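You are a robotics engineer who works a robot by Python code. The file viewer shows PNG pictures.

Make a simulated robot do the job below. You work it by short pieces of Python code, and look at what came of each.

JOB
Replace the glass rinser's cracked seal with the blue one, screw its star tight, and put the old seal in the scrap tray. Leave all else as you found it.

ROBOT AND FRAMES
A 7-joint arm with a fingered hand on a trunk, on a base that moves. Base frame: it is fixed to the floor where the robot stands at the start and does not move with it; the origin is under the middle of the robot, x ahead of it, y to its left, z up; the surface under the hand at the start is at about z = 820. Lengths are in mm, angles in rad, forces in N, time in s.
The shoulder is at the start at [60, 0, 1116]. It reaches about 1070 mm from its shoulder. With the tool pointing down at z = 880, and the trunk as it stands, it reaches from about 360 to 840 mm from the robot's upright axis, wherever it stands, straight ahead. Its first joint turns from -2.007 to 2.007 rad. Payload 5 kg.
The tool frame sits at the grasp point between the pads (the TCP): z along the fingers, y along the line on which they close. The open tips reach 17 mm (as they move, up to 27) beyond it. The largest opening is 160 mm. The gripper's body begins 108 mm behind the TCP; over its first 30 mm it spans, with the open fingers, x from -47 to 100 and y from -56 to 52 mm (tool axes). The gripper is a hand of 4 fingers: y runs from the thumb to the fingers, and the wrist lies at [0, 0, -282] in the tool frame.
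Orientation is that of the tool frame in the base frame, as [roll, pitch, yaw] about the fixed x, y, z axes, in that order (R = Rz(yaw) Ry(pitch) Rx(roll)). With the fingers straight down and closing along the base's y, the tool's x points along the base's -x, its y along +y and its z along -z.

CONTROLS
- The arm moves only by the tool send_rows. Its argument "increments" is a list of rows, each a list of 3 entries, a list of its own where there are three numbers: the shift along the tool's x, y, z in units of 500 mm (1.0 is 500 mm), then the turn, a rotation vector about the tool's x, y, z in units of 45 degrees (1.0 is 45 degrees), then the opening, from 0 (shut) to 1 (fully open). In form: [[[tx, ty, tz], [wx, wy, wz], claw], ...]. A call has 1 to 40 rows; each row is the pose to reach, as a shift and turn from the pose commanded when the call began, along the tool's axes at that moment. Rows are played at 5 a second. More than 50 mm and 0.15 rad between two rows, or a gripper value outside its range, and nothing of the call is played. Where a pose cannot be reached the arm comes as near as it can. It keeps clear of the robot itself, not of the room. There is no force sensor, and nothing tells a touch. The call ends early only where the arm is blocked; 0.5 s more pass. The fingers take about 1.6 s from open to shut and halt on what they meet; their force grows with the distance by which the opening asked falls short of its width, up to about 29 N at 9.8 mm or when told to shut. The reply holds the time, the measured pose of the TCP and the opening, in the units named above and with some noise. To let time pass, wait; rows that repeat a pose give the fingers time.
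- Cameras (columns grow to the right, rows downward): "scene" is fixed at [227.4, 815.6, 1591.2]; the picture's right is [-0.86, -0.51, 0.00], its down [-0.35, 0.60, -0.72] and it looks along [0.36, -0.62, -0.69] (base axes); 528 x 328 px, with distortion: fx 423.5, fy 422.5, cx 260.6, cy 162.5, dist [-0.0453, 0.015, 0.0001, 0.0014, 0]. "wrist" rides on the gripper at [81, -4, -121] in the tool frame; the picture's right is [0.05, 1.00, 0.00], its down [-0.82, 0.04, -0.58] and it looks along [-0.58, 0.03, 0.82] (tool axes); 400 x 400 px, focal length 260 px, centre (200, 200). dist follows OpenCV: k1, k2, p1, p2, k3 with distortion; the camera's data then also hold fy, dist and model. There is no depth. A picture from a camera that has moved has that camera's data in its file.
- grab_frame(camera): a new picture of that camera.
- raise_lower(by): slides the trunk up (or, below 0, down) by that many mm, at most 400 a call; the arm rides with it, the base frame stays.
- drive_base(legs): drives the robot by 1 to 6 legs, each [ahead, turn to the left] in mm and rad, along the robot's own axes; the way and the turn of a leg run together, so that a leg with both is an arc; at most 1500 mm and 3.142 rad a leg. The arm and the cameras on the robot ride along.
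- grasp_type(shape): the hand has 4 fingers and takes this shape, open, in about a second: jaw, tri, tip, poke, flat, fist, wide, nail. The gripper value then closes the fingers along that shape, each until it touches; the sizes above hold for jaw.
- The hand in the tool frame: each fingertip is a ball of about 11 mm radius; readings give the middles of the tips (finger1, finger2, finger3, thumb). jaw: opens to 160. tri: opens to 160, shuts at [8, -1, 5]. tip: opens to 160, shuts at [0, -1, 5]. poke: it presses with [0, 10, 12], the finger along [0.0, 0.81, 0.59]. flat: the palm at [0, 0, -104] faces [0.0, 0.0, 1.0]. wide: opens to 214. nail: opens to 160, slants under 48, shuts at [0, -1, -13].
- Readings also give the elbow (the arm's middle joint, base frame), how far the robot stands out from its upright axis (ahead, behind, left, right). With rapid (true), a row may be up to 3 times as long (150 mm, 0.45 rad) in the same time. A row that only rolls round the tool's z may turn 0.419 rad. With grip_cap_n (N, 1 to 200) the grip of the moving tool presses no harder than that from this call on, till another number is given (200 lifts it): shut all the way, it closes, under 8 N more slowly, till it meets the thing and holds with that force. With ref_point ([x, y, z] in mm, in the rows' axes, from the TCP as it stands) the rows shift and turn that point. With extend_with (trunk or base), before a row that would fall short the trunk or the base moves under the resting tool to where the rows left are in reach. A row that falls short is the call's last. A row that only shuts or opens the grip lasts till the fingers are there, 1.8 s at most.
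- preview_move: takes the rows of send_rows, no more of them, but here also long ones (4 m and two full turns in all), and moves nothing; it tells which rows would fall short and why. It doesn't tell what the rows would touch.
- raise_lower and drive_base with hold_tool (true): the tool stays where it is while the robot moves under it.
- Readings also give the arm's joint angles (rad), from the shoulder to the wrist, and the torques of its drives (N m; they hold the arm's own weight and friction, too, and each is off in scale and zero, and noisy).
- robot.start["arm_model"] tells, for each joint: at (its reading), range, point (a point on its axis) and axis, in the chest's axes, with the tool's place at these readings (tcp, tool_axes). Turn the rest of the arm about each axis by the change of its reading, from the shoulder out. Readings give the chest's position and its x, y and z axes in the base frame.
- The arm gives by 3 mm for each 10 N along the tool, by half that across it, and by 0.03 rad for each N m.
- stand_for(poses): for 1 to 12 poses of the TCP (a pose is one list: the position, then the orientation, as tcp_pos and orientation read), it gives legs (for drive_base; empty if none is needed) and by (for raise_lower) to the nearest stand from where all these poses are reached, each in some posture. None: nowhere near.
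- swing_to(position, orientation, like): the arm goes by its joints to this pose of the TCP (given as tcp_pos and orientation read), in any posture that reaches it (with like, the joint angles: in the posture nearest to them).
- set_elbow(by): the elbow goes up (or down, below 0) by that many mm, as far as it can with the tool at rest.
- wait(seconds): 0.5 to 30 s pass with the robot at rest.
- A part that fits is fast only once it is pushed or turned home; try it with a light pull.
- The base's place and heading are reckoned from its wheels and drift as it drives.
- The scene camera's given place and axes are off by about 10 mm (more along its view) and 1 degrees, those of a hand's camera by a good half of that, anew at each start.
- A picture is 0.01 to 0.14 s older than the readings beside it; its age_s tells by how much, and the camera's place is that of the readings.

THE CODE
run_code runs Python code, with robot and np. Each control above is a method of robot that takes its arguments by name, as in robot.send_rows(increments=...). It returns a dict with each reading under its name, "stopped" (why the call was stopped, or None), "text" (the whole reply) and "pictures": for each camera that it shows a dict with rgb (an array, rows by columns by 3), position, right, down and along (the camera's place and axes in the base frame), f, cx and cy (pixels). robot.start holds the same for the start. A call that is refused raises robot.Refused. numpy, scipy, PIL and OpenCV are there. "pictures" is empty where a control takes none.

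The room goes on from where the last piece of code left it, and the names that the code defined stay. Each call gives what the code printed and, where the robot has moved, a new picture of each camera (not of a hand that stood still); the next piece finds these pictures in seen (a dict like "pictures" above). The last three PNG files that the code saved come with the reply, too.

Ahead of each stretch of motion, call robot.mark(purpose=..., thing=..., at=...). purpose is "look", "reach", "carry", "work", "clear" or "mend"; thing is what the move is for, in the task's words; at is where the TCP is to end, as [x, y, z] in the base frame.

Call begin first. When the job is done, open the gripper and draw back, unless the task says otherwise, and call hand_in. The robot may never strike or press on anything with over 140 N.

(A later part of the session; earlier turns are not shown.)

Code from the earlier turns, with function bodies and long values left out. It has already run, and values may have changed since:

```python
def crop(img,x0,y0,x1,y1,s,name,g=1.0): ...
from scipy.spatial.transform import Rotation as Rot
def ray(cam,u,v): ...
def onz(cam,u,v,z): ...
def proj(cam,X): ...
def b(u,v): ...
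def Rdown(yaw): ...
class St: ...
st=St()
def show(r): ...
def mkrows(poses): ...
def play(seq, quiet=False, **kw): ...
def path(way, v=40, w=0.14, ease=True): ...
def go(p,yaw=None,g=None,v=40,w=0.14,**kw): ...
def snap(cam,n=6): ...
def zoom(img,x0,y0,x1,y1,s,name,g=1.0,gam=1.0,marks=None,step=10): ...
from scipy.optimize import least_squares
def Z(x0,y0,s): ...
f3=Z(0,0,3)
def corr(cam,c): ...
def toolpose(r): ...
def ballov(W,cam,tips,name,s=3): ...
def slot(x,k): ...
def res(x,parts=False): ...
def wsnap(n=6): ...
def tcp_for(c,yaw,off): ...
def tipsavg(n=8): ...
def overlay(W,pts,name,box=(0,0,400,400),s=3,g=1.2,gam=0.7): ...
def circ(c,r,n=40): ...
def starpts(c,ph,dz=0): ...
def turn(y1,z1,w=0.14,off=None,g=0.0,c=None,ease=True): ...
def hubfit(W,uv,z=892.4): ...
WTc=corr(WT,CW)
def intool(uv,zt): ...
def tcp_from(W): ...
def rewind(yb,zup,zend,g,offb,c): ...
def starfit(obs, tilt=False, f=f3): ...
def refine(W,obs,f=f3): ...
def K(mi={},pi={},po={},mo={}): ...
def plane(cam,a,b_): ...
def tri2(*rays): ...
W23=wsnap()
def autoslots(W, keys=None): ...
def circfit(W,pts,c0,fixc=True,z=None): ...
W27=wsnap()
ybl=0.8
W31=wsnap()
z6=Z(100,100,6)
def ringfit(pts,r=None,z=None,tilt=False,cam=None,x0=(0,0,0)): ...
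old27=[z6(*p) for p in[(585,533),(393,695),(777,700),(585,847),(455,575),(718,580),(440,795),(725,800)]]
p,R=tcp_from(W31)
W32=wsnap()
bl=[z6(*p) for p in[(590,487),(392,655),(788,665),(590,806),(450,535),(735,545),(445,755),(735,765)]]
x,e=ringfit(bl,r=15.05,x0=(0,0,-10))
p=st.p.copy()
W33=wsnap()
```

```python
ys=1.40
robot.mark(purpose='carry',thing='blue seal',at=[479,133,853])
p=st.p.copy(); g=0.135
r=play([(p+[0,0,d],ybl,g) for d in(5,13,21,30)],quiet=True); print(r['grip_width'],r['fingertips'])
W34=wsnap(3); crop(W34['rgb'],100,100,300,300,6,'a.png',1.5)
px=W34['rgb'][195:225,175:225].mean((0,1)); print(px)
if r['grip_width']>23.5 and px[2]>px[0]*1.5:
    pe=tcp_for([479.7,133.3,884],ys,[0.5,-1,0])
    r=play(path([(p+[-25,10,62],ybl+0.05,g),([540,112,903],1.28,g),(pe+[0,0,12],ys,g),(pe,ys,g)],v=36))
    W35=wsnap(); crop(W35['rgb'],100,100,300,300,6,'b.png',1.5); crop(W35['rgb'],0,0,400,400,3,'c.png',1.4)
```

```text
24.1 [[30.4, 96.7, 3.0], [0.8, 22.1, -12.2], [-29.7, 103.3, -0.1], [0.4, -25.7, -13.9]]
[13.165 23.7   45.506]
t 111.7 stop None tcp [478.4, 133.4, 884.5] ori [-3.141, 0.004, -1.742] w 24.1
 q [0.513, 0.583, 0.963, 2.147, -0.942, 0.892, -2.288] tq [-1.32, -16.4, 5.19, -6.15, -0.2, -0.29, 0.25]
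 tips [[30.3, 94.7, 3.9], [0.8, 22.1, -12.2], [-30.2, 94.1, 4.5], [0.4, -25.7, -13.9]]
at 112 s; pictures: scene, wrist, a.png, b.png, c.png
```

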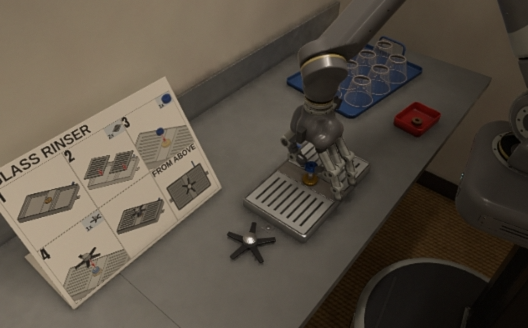

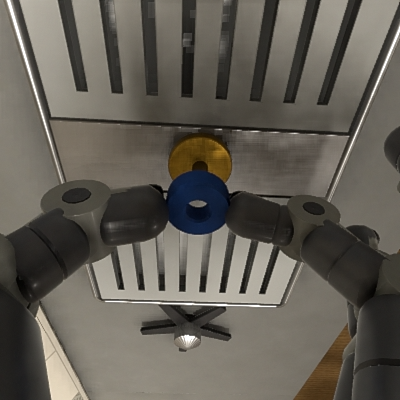

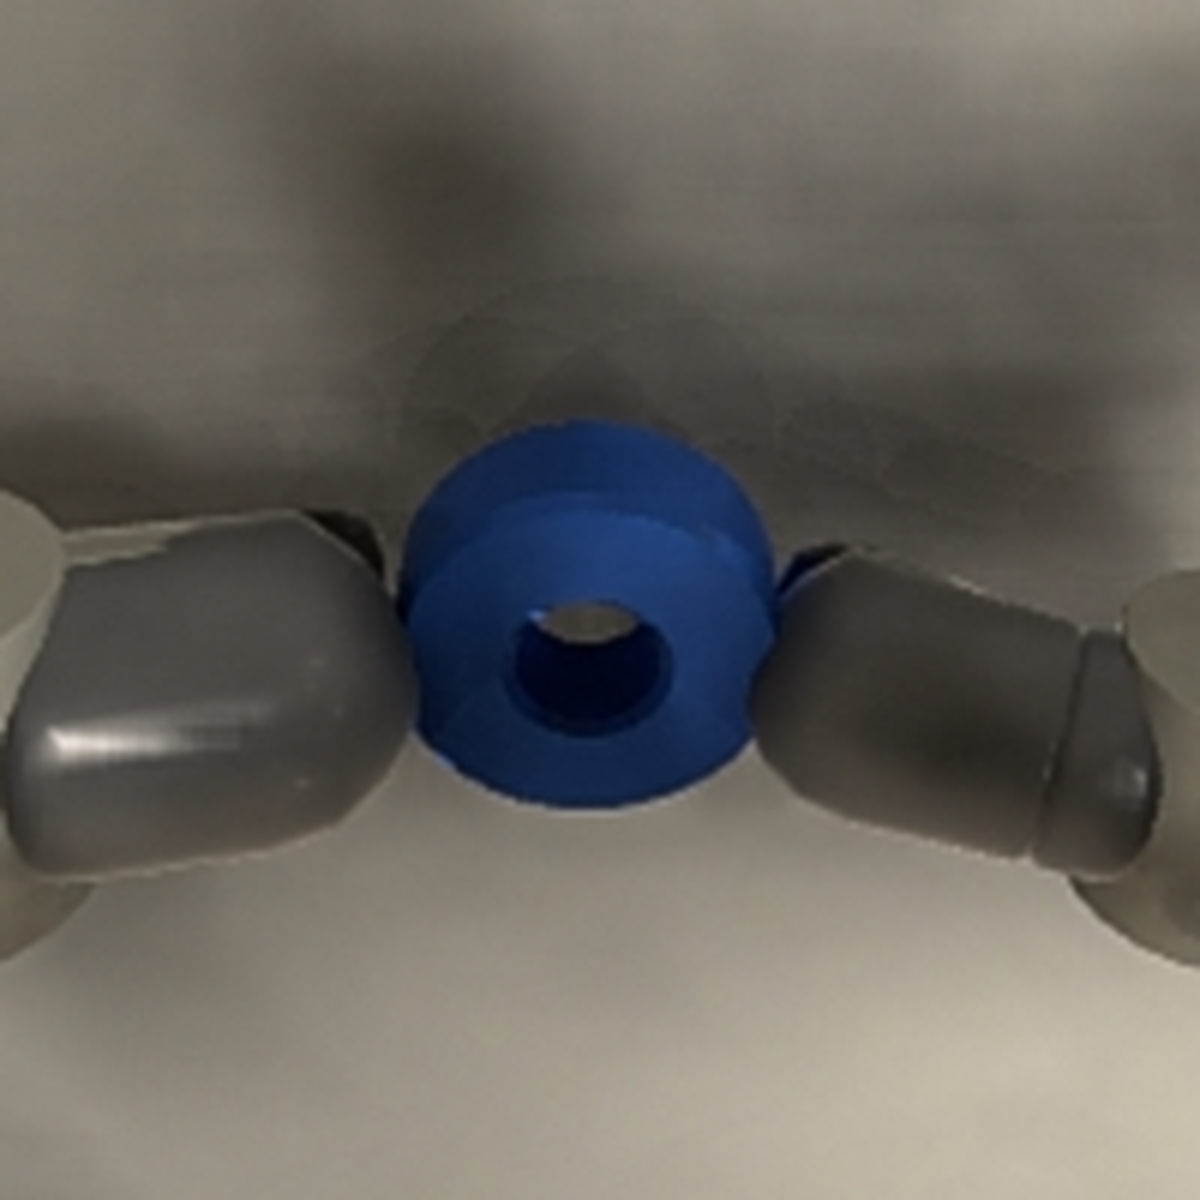

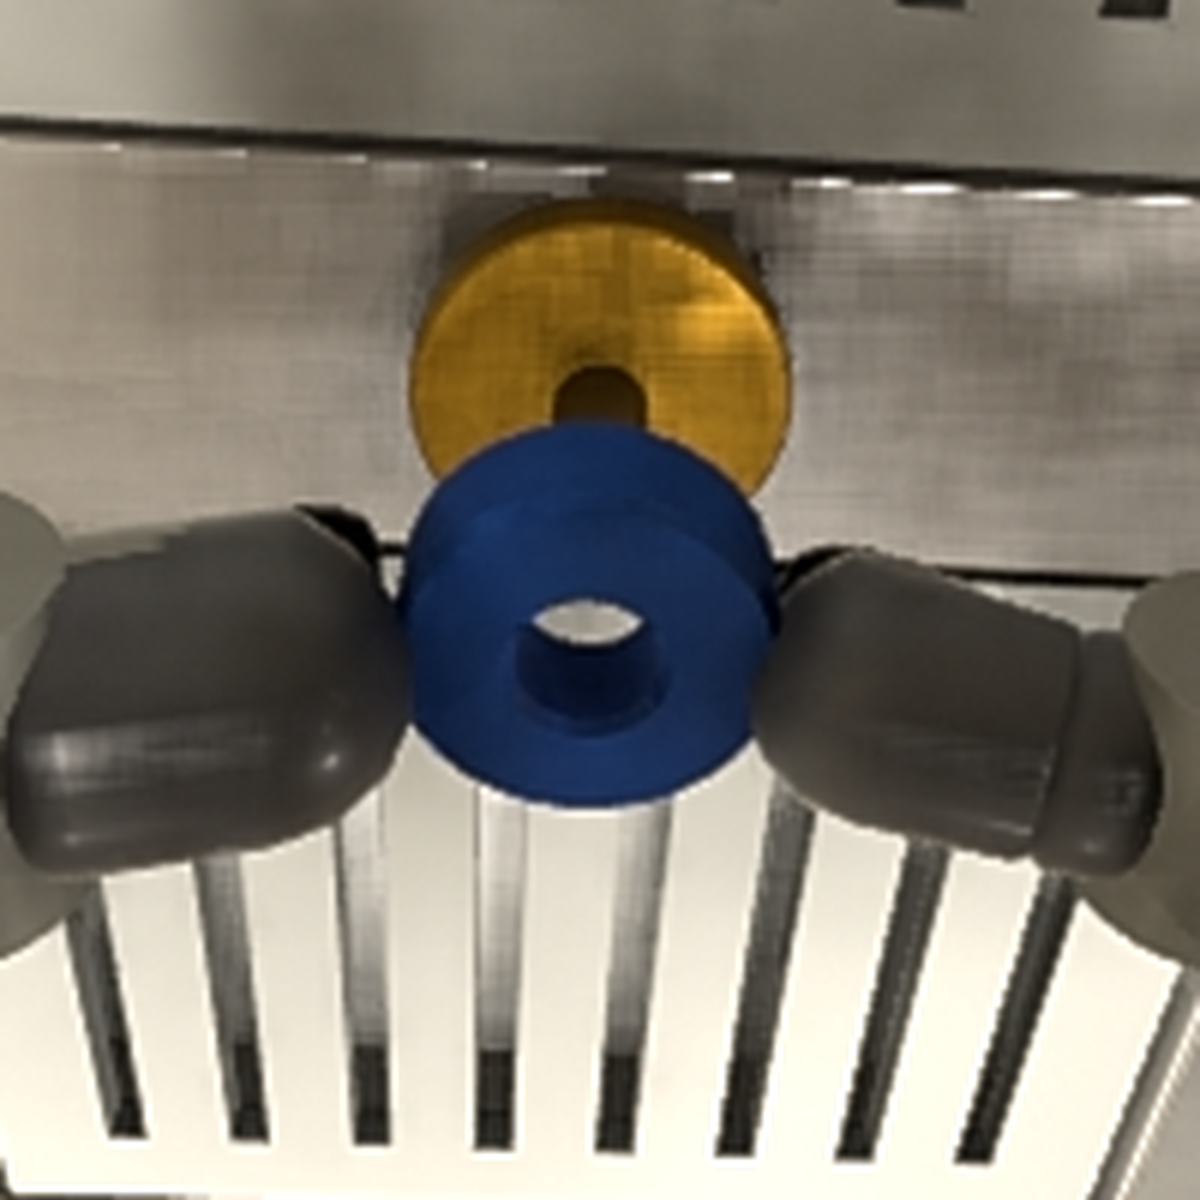

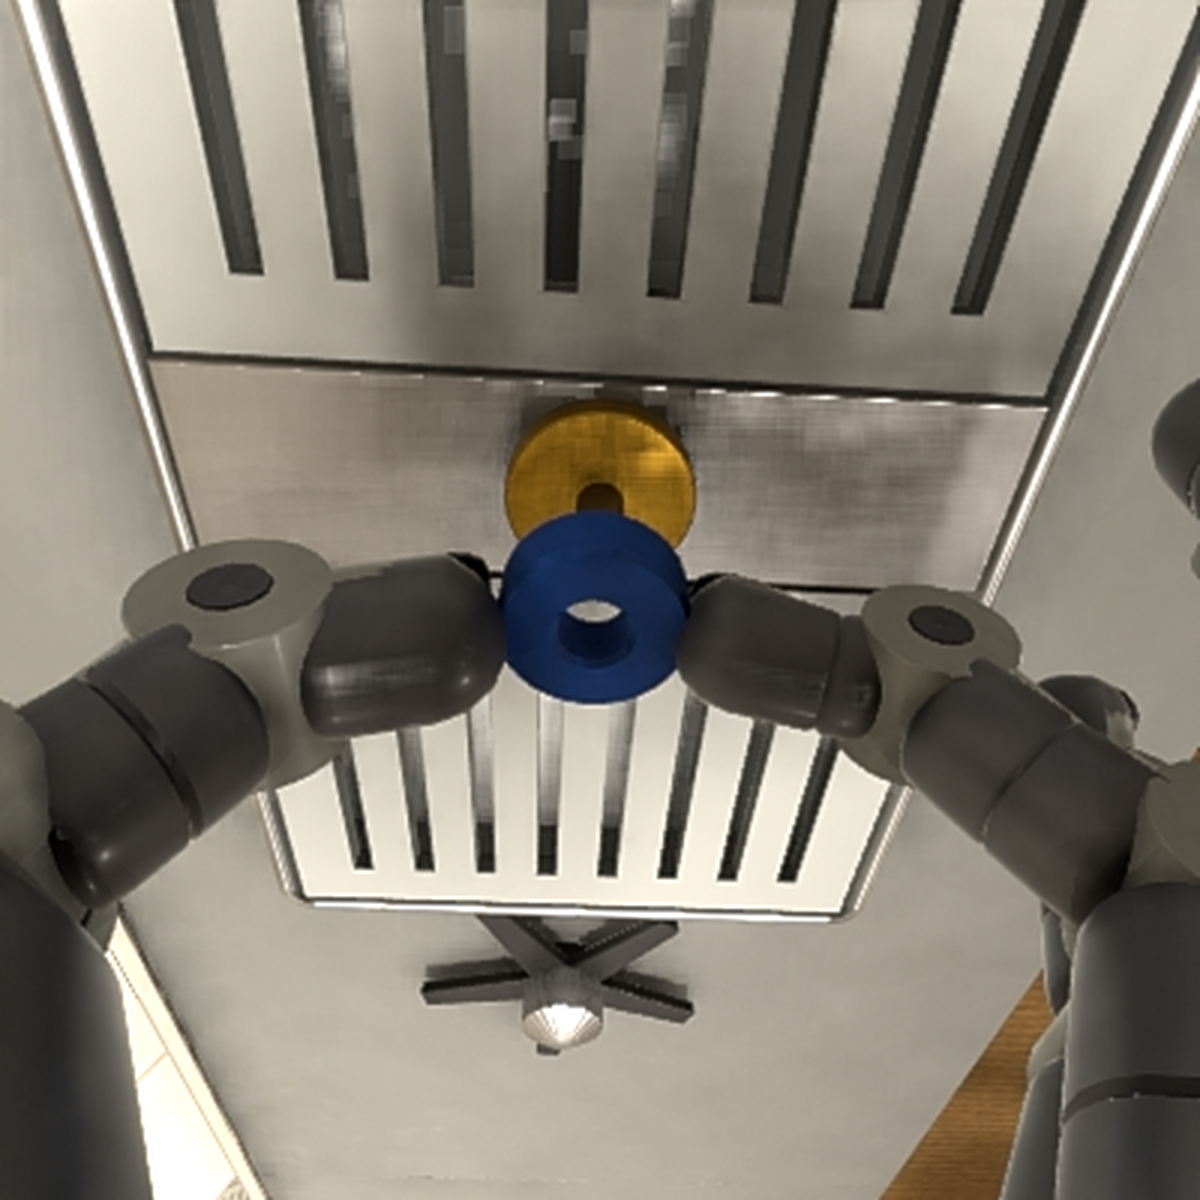

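```python
k35=K({8:(246,273),7:(351,279),6:(456,285),5:(560,291),4:(664,296),3:(766,302),2:(867,307),1:(967,313)},{},{8:(364,868),7:(425,869),6:(486,871),5:(547,874),4:(608,876),3:(668,878),2:(728,879),1:(788,881)})
W35r,c,e=refine(W35,k35); print(c,e); p,R=tcp_from(W35r); print('tcp',p,'cmd',st.p,'z axis',R[:,2])
bot=[z6(*q) for q in[(592,421),(500,441),(685,442),(435,497),(748,503),(403,580),(776,585)]]
xb,e=ringfit(bot,r=15.05,x0=(0,0,0)); print('seal bottom',xb,e,p+R@xb[:3])
top=[z6(*q) for q in[(590,493),(590,807),(450,765),(730,765),(510,794),(665,797),(460,535),(725,540)]]
xt,e=ringfit(top,r=15.05,x0=(0,0,-10)); print('seal top',xt,e,p+R@xt[:3])
br=[z6(*q) for q in[(600,222),(410,390),(791,395),(460,272),(742,275),(435,478),(762,485)]]
xs,e=ringfit(br,r=18.4,x0=(0,0,30)); print('brass in tool',xs,e,p+R@xs[:3])
print(ringfit(br,z=p[2]-854))
print('rim',onz(W35r,*f3(1062,410),843))
# reference: W32 seal standing on the counter
print(ringfit([z6(*q) for q in[(592,419),(500,440),(685,441),(435,497),(748,500)]],r=15.05,x0=(0,0,0)))
```

```text
[ 0.049  0.792  0.046  0.003 -0.001  0.002] 0.17304750529447002
tcp [479.804 133.613 883.692] cmd [478.8   133.963 884.   ] z axis [ 0.006  0.004 -1.   ]
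seal bottom [ 0.134 -1.096 -0.388 14.7  ] 0.2 [480.858 133.291 884.086]
seal top [ -0.318  -1.052 -10.146  14.7  ] 0.15 [480.831 133.701 893.845]
brass in tool [ 1.34  -0.117 28.697 14.7  ] 0.13 [479.87  132.399 854.989]
(array([ 0.811, -0.084,  0.445, 18.536]), 0.13)
rim [388.876 129.753 843.   ]
(array([-3.035, -0.857,  6.027, 14.7  ]), 0.02)
at 112 s; pictures: none, as the robot has not moved
```

```python
p=st.p+Rdown(ys)@np.array([0.4,1.0,0]); p[2]=0
r=play([(p+[0,0,z],ys,g) for z in(880,876.5,874,871.5,869,866.5)]); print('cmd',st.p)
W36=wsnap(); crop(W36['rgb'],100,100,300,300,6,'a.png',1.5)
```

```text
t 113.2 stop None tcp [477.2, 133.7, 866.4] ori [-3.141, 0.004, -1.742] w 24.5
 q [0.483, 0.609, 0.927, 2.157, -0.972, 0.853, -2.244] tq [-1.87, -17.06, 3.92, -5.4, -0.27, 0.1, 0.25]
 tips [[30.3, 94.7, 3.9], [0.0, 20.8, -11.5], [-30.2, 94.1, 4.5], [0.4, -25.7, -13.9]]
cmd [477.746 133.738 866.5  ]
at 113 s; pictures: scene, wrist, a.png
```

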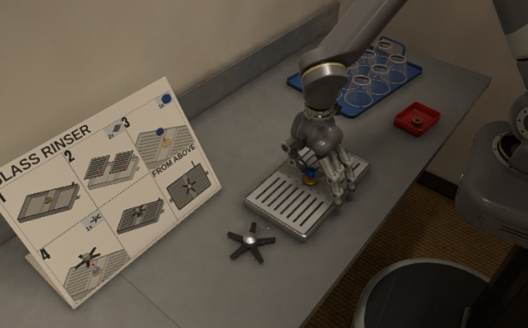

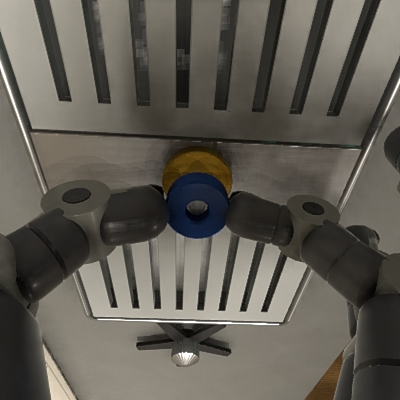

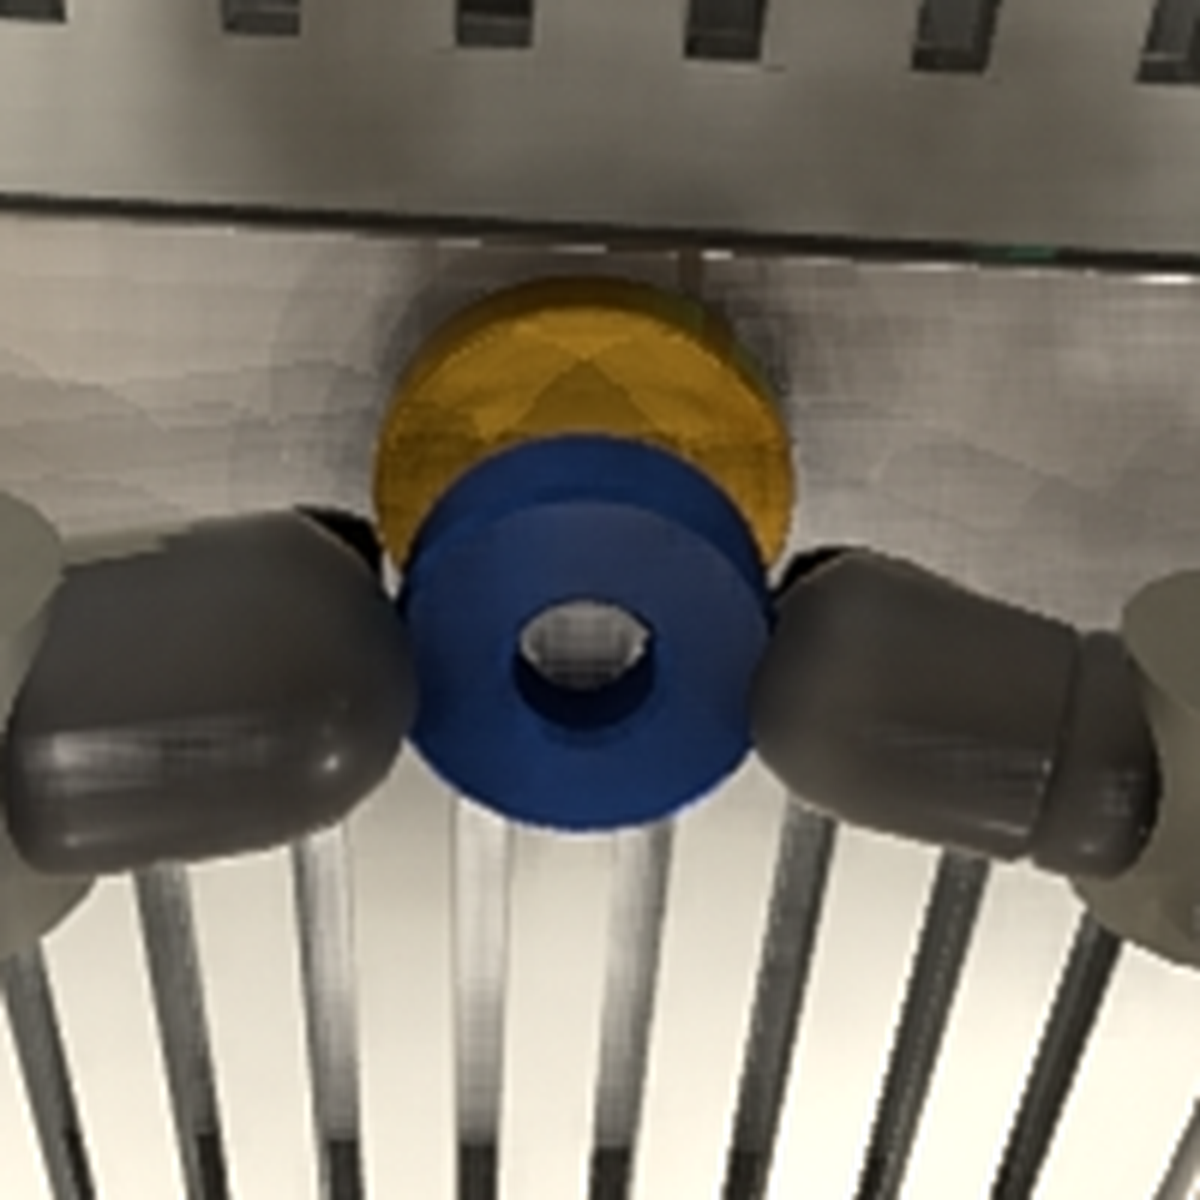

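```python
br=[z6(*q) for q in[(585,308),(375,480),(794,485),(430,365),(738,365),(390,565),(778,570)]]
print('brass',ringfit(br,r=18.45,x0=(0,0,12)),ringfit(br,z=866.2-854))
top=[z6(*q) for q in[(585,500),(585,830),(445,780),(725,785),(505,817),(665,820),(455,550),(715,550)]]
print('top',ringfit(top,r=15.05,x0=(0,0,-10)),ringfit(top,r=15.05,z=-12.0,tilt=True))
bot=[z6(*q) for q in[(585,434),(500,452),(675,455),(435,515),(738,515),(402,600),(770,600)]]
print('bot',ringfit(bot,r=15.05,x0=(0,0,0)))
print('stud top',intool(z6(583,645),866.2-874))
```

```text
brass (array([ 0.769, -1.558, 11.038, 14.7  ]), 0.15) (array([ 0.052, -1.528, 14.084, 18.633]), 0.15)
top (array([  0.937,  -1.306, -13.919,  14.7  ]), 0.32) (array([  -0.454,   -1.327, -261.521,    2.584,   -0.018,   -0.043]), 0.24)
bot (array([-1.821, -1.308,  0.783, 14.7  ]), 0.35)
stud top [-0.362 -1.612 -7.8  ]
at 113 s; pictures: none, as the robot has not moved
```

```python
p=st.p+Rdown(ys)@np.array([0.2,-0.3,0]); p[2]=0
r=play([(p+[0,0,z],ys,g) for z in(863,859.5,856.5,854,852)]); print('cmd',st.p)
W37=wsnap(); crop(W37['rgb'],100,100,300,300,6,'a.png',1.5)
```

```text
t 114.5 stop None tcp [476.9, 134.8, 854.0] ori [3.135, 0.003, -1.744] w 24.4
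 q [0.457, 0.639, 0.897, 2.154, -0.993, 0.836, -2.22] tq [-1.9, -17.09, 3.07, -4.86, -0.71, -0.35, 0.25]
 tips [[29.8, 96.9, 3.2], [0.0, 20.8, -11.5], [-30.2, 96.3, 3.0], [0.4, -25.7, -13.9]]
cmd [478.008 133.49  852.   ]
at 115 s; pictures: scene, wrist, a.png
```

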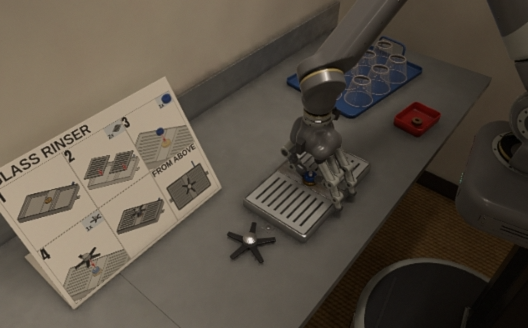

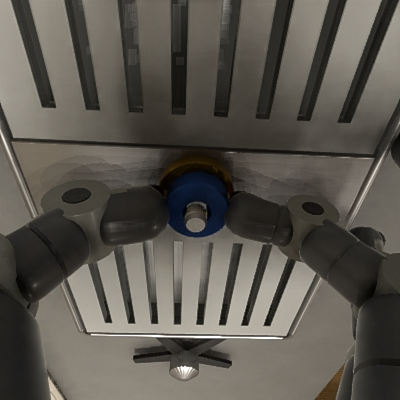

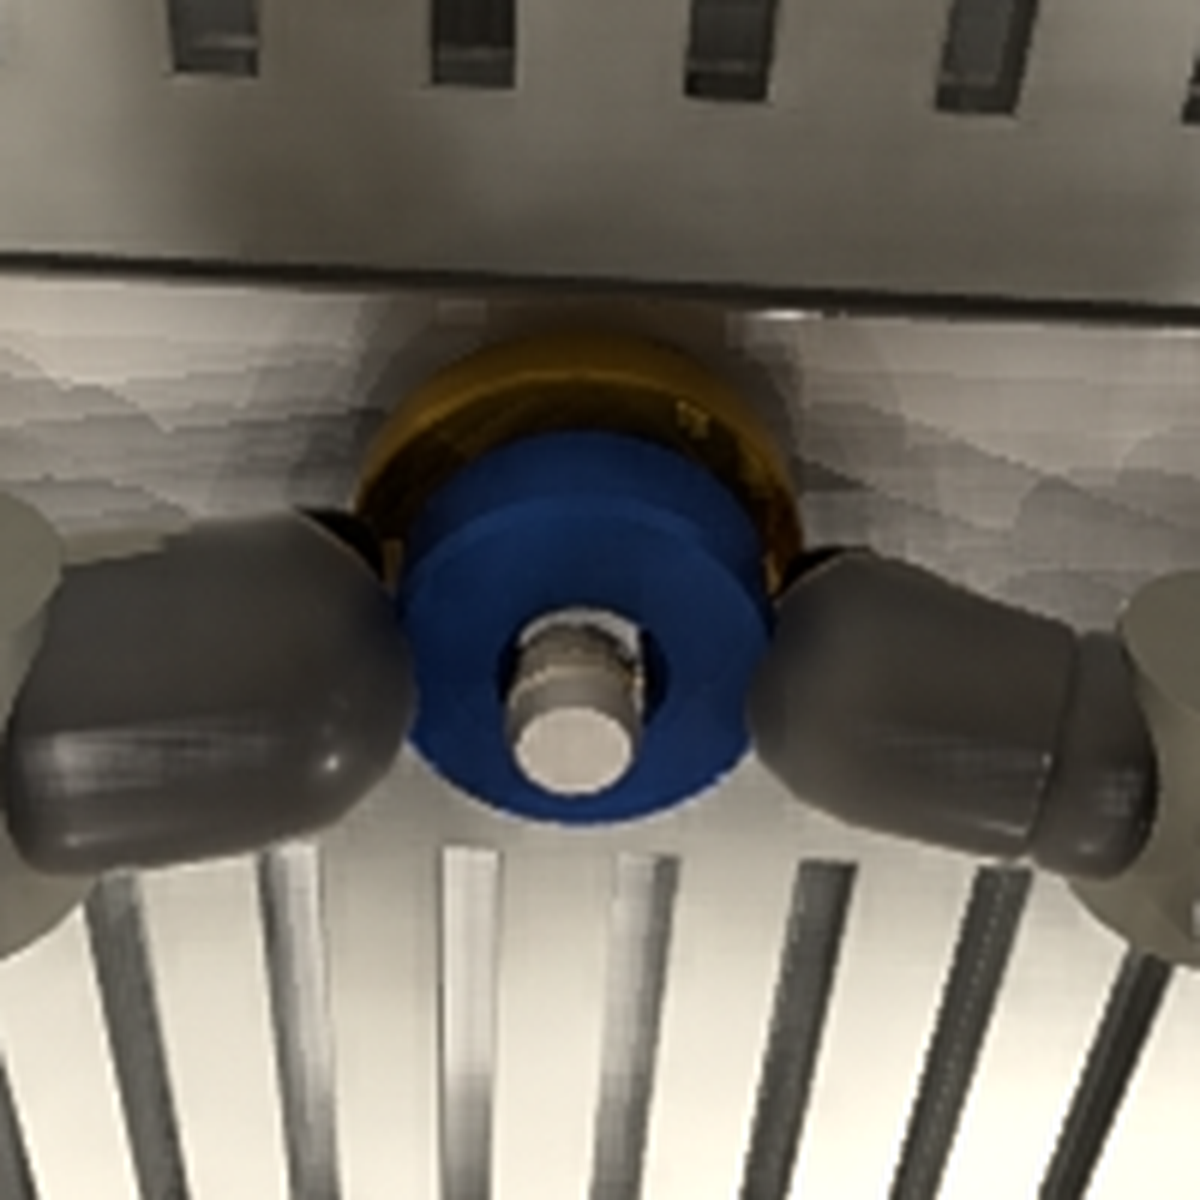

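```python
o23={0:[(586,157),(635,159)],-1:[(342,364),(351,330)],2:[(721,600),(693,615)],-2:[(468,602),None]}
x,e=starfit(o23,True); p,R=tcp_from(W23); print(x,e,p+R@x[:3]); x,e=starfit(o23); print(x,e,p+R@x[:3])
SP=p+R@x[:3]; a=R@[np.cos(x[3]),np.sin(x[3]),0]; SPH=np.arctan2(a[1],a[0]); print('phase',SPH)
robot.mark(purpose='clear',thing='blue seal',at=[480,140,905])
p=st.p.copy()
r=play([(np.r_[p[:2],853],ys,0.26)],grip_cap_n=200)
r=play([(np.r_[p[:2],z],ys,0.26) for z in(860,874,890)]+[([482,150,905],ys+0.05,0.3)])
W38=wsnap(); crop(W38['rgb'],100,80,300,280,6,'a.png',1.5)
S38=snap('scene',16); zoom(S38['rgb'],275,140,345,210,14,'b.png',1.6,0.7)
```

```text
[ 1.064 -1.711 58.528  0.016 -0.009  0.008] 0.40570385494627736 [519.458 352.192 831.307]
[ 1.004 -1.702 58.886  0.017] 0.4196566186746136 [519.429 352.245 830.949]
phase -1.2131186900491726
t 115.2 stop None tcp [475.4, 133.5, 852.5] ori [3.139, 0.002, -1.743] w 27.3
 q [0.457, 0.635, 0.894, 2.157, -0.997, 0.829, -2.211] tq [-0.95, -19.05, 4.36, -5.66, -0.82, -0.53, 0.25]
 tips [[29.8, 96.9, 3.2], [0.8, 23.7, -11.7], [-30.2, 96.3, 3.0], [-0.1, -29.0, -14.3]]
t 116.7 stop None tcp [480.5, 149.3, 906.9] ori [3.142, 0.001, -1.689] w 47.7
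 q [0.51, 0.559, 1.007, 2.117, -0.915, 0.958, -2.37] tq [-1.96, -16.15, 5.06, -7.13, -0.29, -0.45, 0.19]
 tips [[29.8, 125.5, -15.1], [0.2, 34.3, -12.3], [-30.0, 124.6, -15.5], [-0.3, -35.7, -14.4]]
at 117 s; pictures: scene, wrist, a.png, b.png
```

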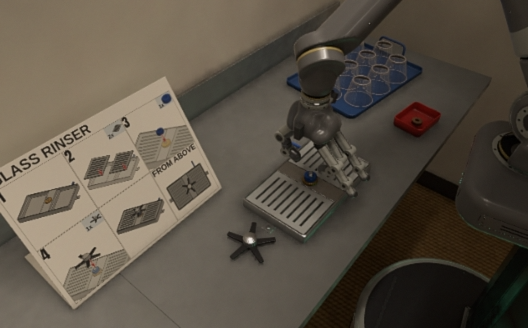

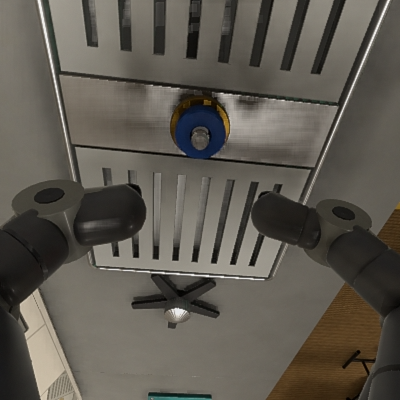

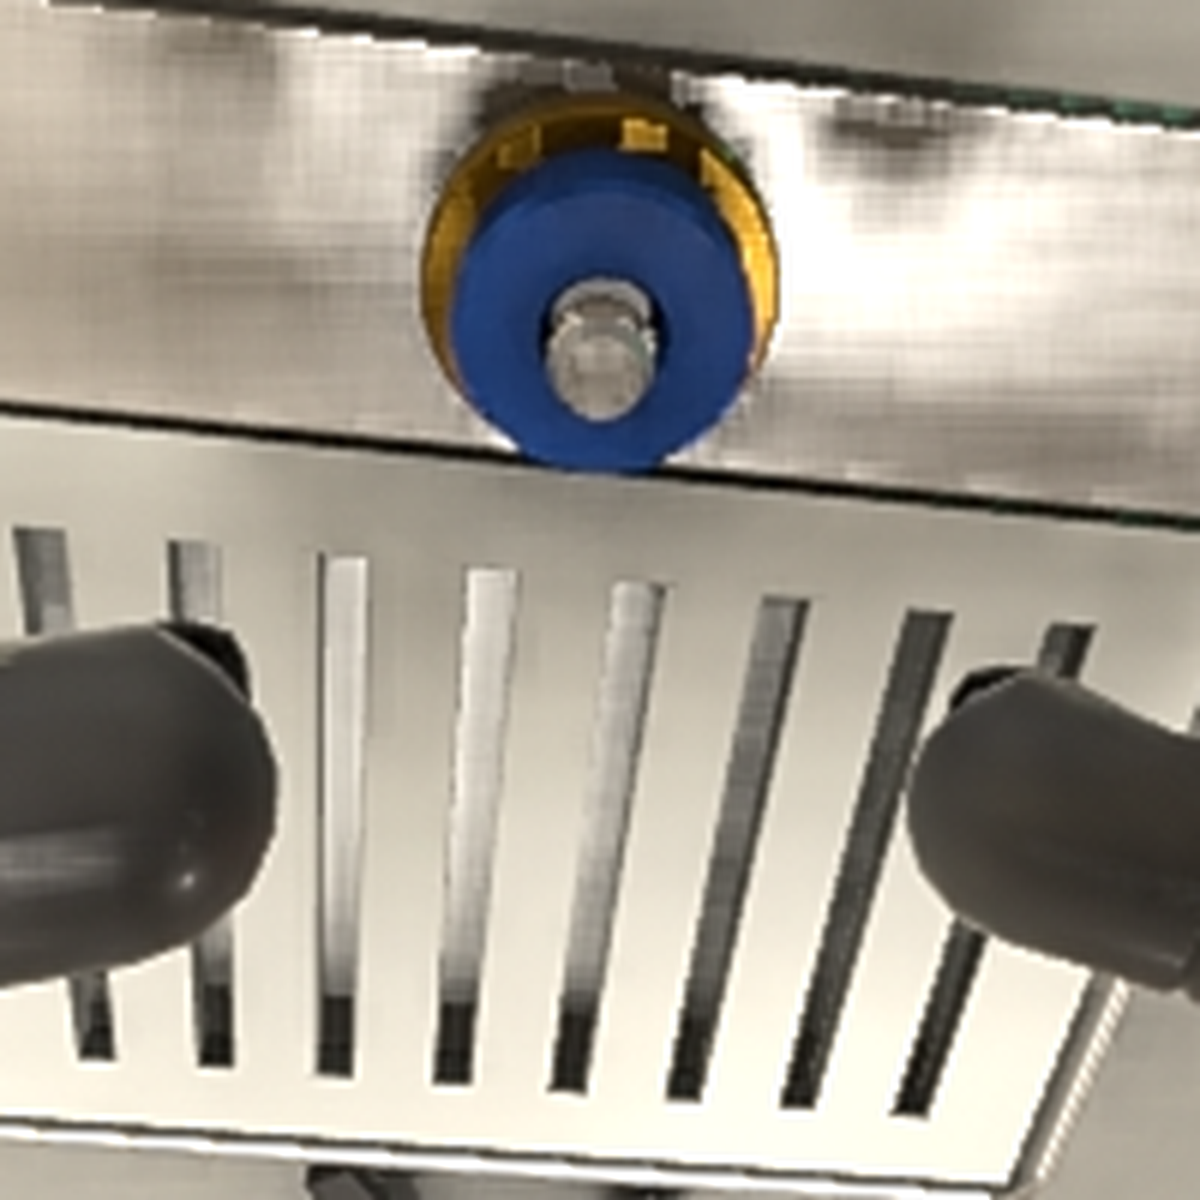

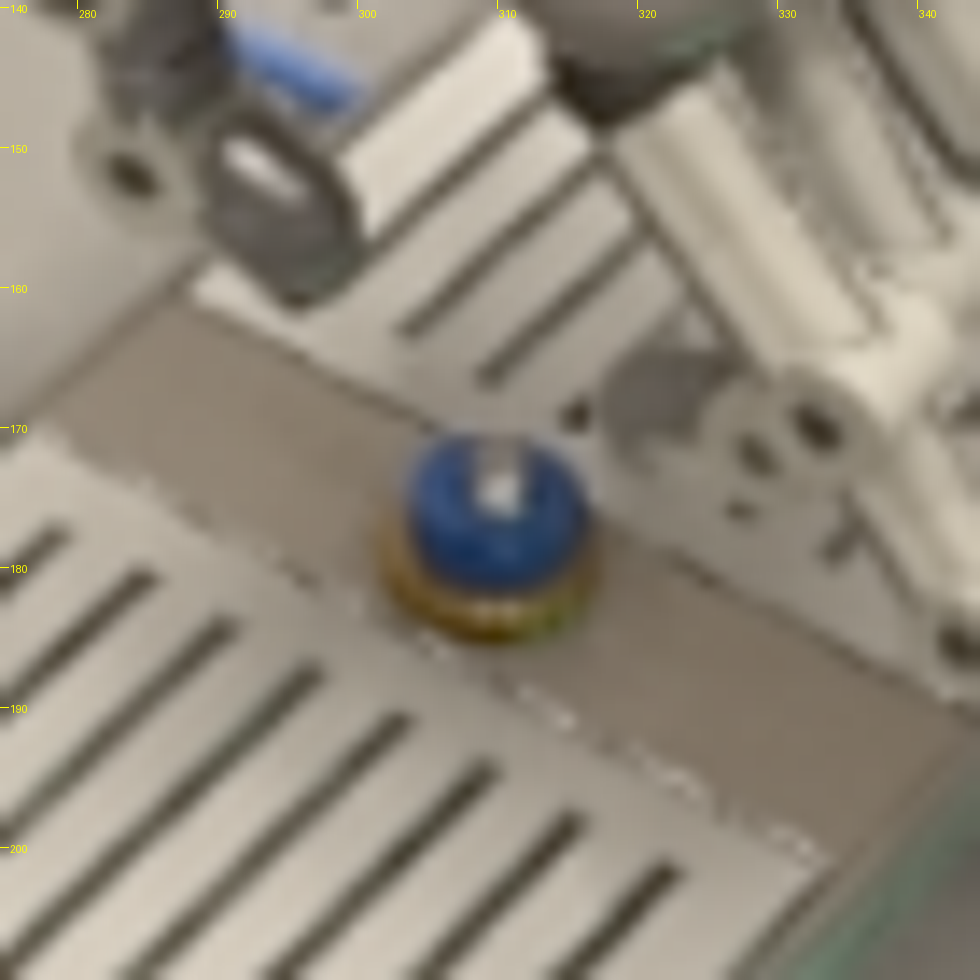

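```python
yk=1.972; OFF=np.array([8.0,-0.5,0])
pk=tcp_for([519.4,352.2,847.6],yk,OFF)
robot.mark(purpose='reach',thing="glass rinser's star",at=[float(v) for v in pk])
r=robot.grasp_type(shape='tri'); st.g=1.0
seq=path([([497,250,912],1.72,0.3),([513,340,895],1.93,0.235),(pk+[0,0,22],yk,0.235)],v=32)
r=play(seq)
W39=wsnap(); crop(W39['rgb'],0,0,400,400,3,'a.png',1.6)
```

```text
t 120.1 stop None tcp [514.9, 356.6, 869.6] ori [-3.14, -0.001, -1.167] w 42.1
 q [-0.033, 0.887, 0.906, 1.679, -1.134, 1.169, -2.628] tq [-1.13, -26.54, 7.48, -6.37, -0.45, -0.37, 0.32]
 tips [[30.0, 27.8, 5.9], [-0.2, 27.4, 5.6], [-29.9, 123.0, -12.9], [-0.6, -36.4, 3.9]]
at 120 s; pictures: scene, wrist, a.png
```

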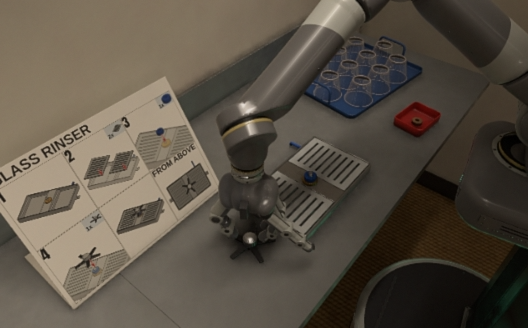

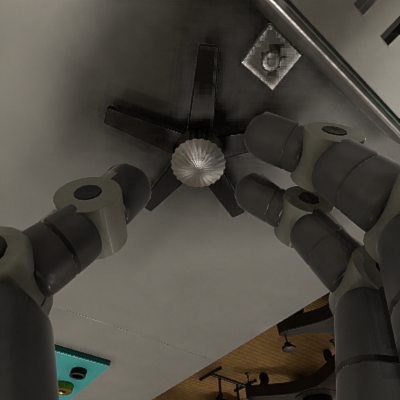

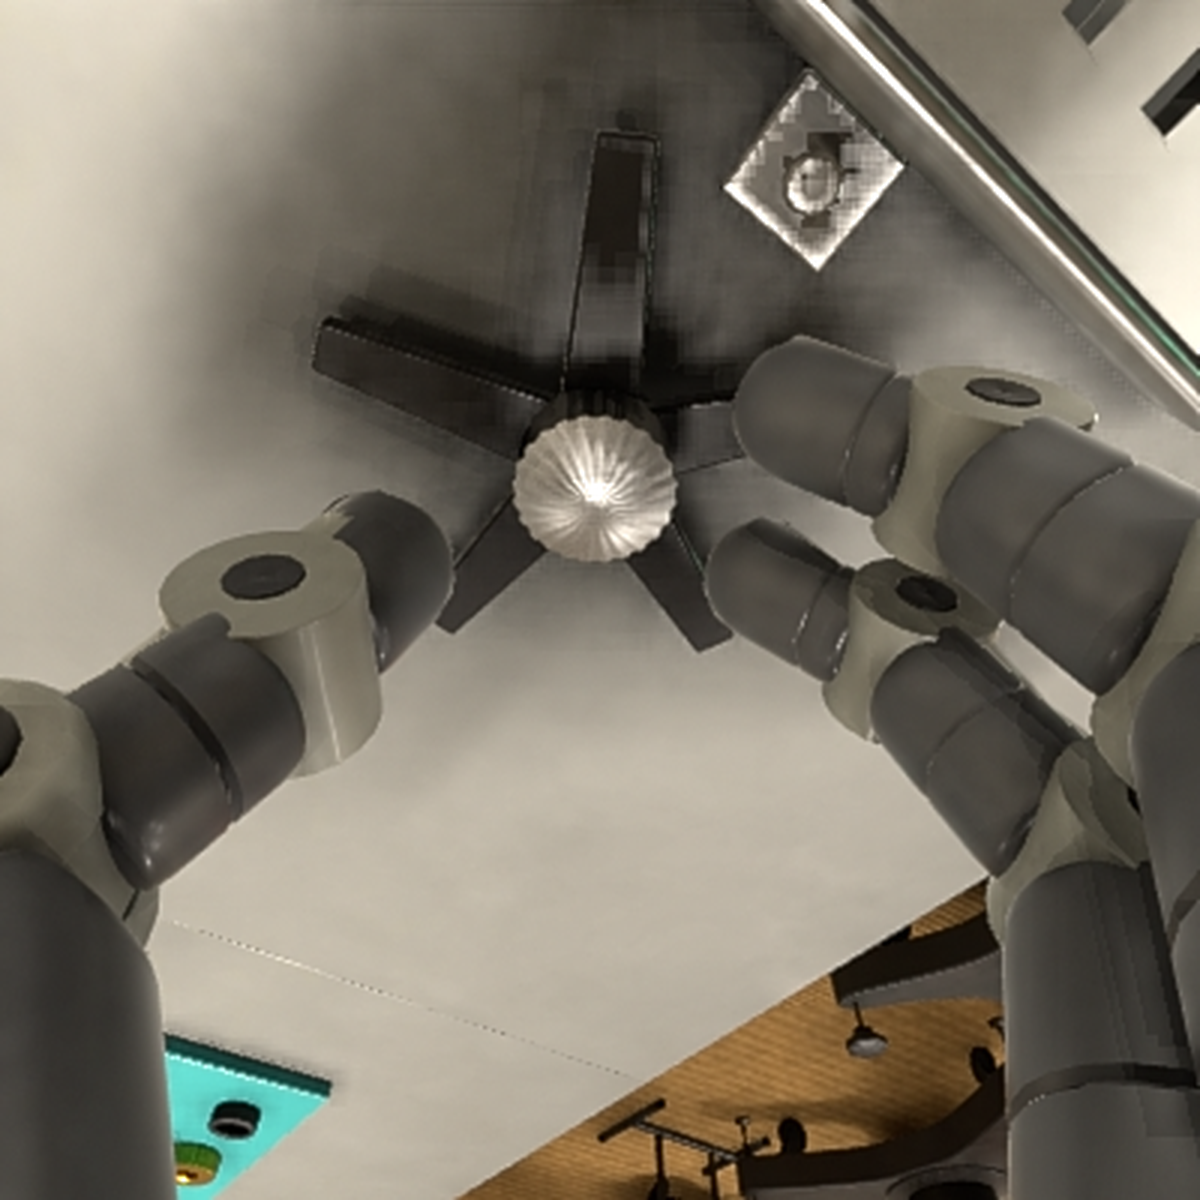

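```python
o39={0:[(598,134),(657,137)],-1:[(313,366),(323,326)],2:[(733,636),(701,652)],-2:[(452,633),None]}
x,e=starfit(o39); print(x,e)
d=np.array([x[0]-8.0,x[1]+0.8,x[2]-16.6]); print(d)
yk2=yk+(0.044-x[3]); 
assert np.abs(d[:2]).max()<4 and abs(d[2]-22)<3 and abs(yk2-yk)<0.08
pk=st.p+Rdown(yk)@d; z0=st.p[2]
r=play([(np.r_[pk[:2],z0+(pk[2]-z0)*k],yk2,0.235) for k in(0.25,0.6,0.85,1.0)]); print(st.p)
r=play([(pk,yk2,0.0)])
W40=wsnap(); crop(W40['rgb'],0,0,400,400,3,'a.png',1.8)
```

```text
[ 6.348 -1.125 38.019  0.043] 0.46771575068598636
[-1.652 -0.325 21.419]
t 121.2 stop None tcp [515.5, 361.1, 848.5] ori [-3.14, 0.001, -1.169] w 37.9
 q [-0.052, 0.918, 0.883, 1.677, -1.15, 1.134, -2.599] tq [-1.61, -26.71, 8.01, -6.11, -0.34, -0.39, 0.3]
 tips [[30.2, 29.4, 6.0], [-0.2, 29.1, 5.2], [-29.7, 122.0, -11.8], [0.2, -32.4, 2.9]]
[515.469 361.017 848.181]
t 122.5 stop None tcp [515.4, 361.3, 848.5] ori [-3.138, 0.001, -1.167] w 19.4
 q [-0.052, 0.918, 0.883, 1.677, -1.15, 1.134, -2.599] tq [-1.16, -25.77, 7.69, -6.73, -0.32, -0.27, 0.27]
 tips [[30.1, 12.7, 5.9], [0.7, 22.9, 7.4], [-30.5, 120.3, -10.8], [0.1, -26.2, 3.7]]
at 123 s; pictures: scene, wrist, a.png
```

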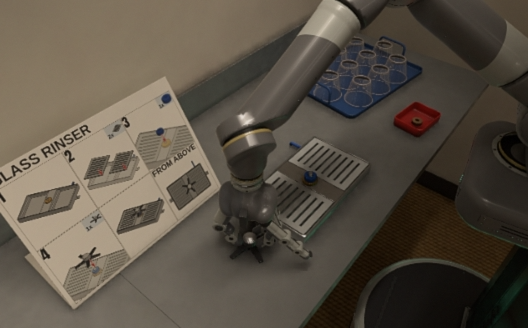

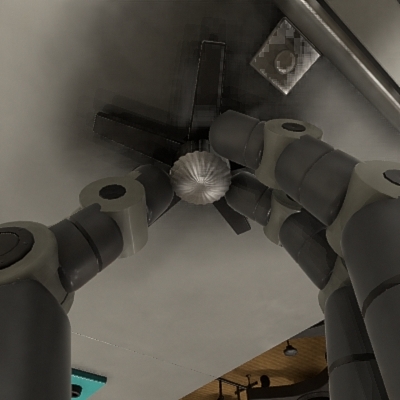

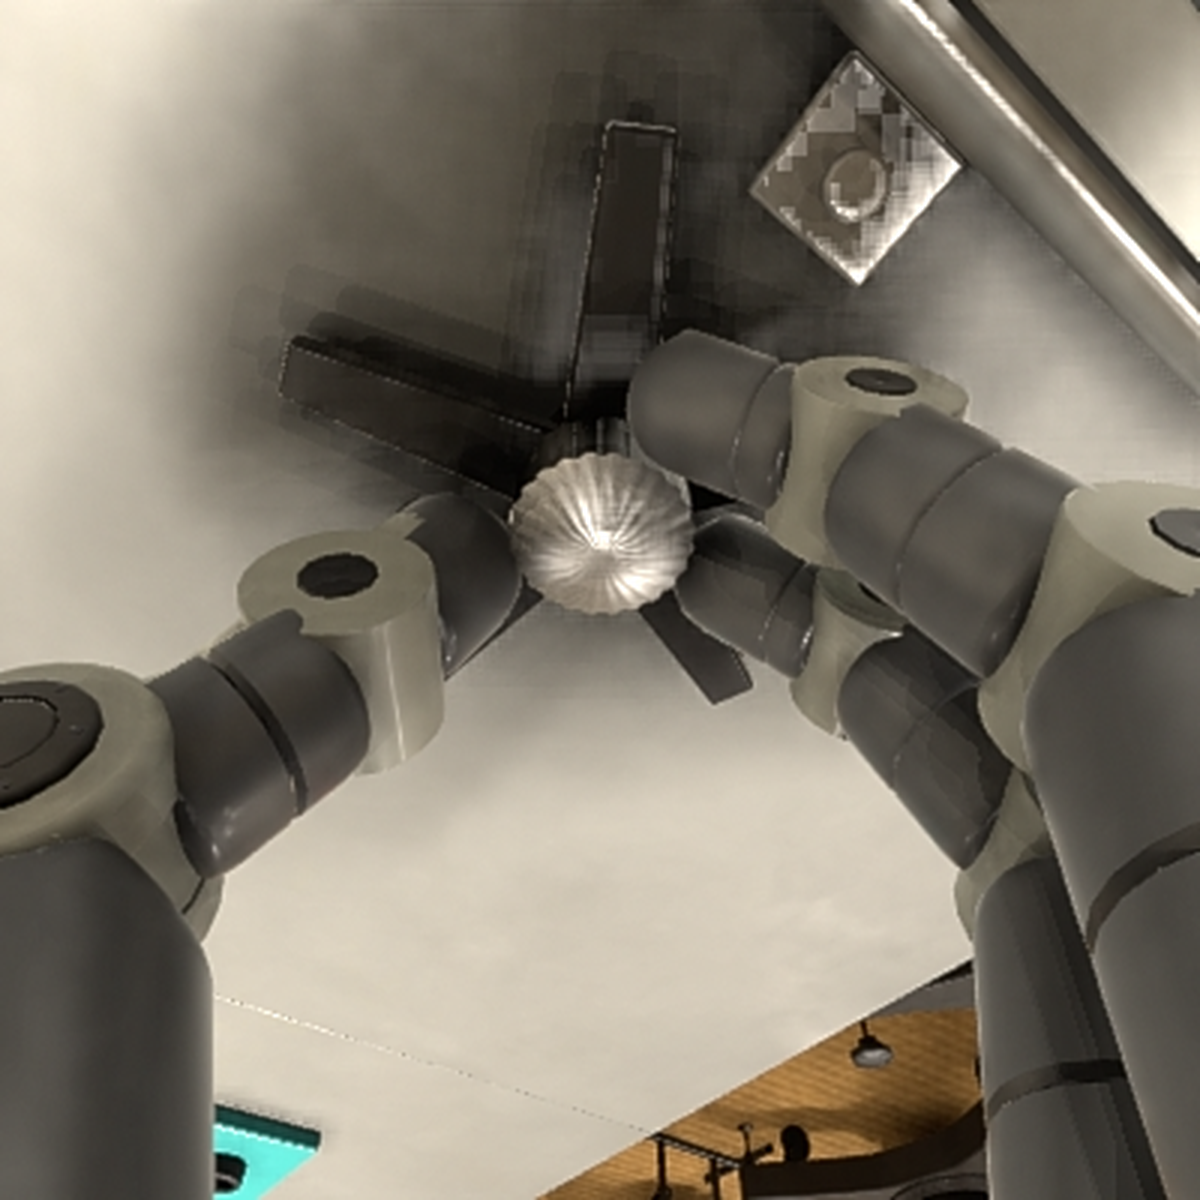

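```python
OFF=np.array([8.5,0.0,0]); C=np.array([479.3,133.4,0]); yk=st.yaw
pe=tcp_for(C+[0,0,911],yk,OFF)
robot.mark(purpose='carry',thing="glass rinser's star",at=[float(pe[0]),float(pe[1]),901])
p=st.p.copy()
seq=[(p+[0,0,d],yk,0) for d in(5,15)]
s0=st.p.copy(); st.p=p+[0,0,15]
seq+=path([(p+[-3,-18,58],yk,0),([495,250,926],yk,0),(pe+[2,14,12],yk,0),(pe,yk,0)],v=34); st.p=s0
print(robot.preview_move(increments=mkrows([(p,Rdown(y),g) for p,y,g in seq]))['text'])
r=play(seq)
W41=wsnap(); crop(W41['rgb'],0,0,400,400,3,'a.png',1.5)
S41=snap('scene',16); zoom(S41['rgb'],275,130,345,200,14,'b.png',1.6,0.7)
```

```text
every row is in reach
fingertips at the last pose, as now bent (base frame): [[475.0, 108.0, 905.0], [455.0, 132.0, 904.0], [353.0, 121.0, 922.0], [500.0, 151.0, 907.0]]
t 125.3 stop None tcp [476.5, 140.0, 911.6] ori [-3.139, 0.002, -1.167] w 17.2
 q [0.611, 0.593, 1.117, 2.133, -0.991, 1.009, -2.866] tq [-2.38, -15.67, 5.88, -7.08, -0.4, -0.2, 0.27]
 tips [[29.3, 5.0, 4.4], [0.4, 22.0, 5.8], [-29.8, 94.2, 4.7], [-0.2, -20.7, 3.3]]
at 125 s; pictures: scene, wrist, a.png, b.png
```

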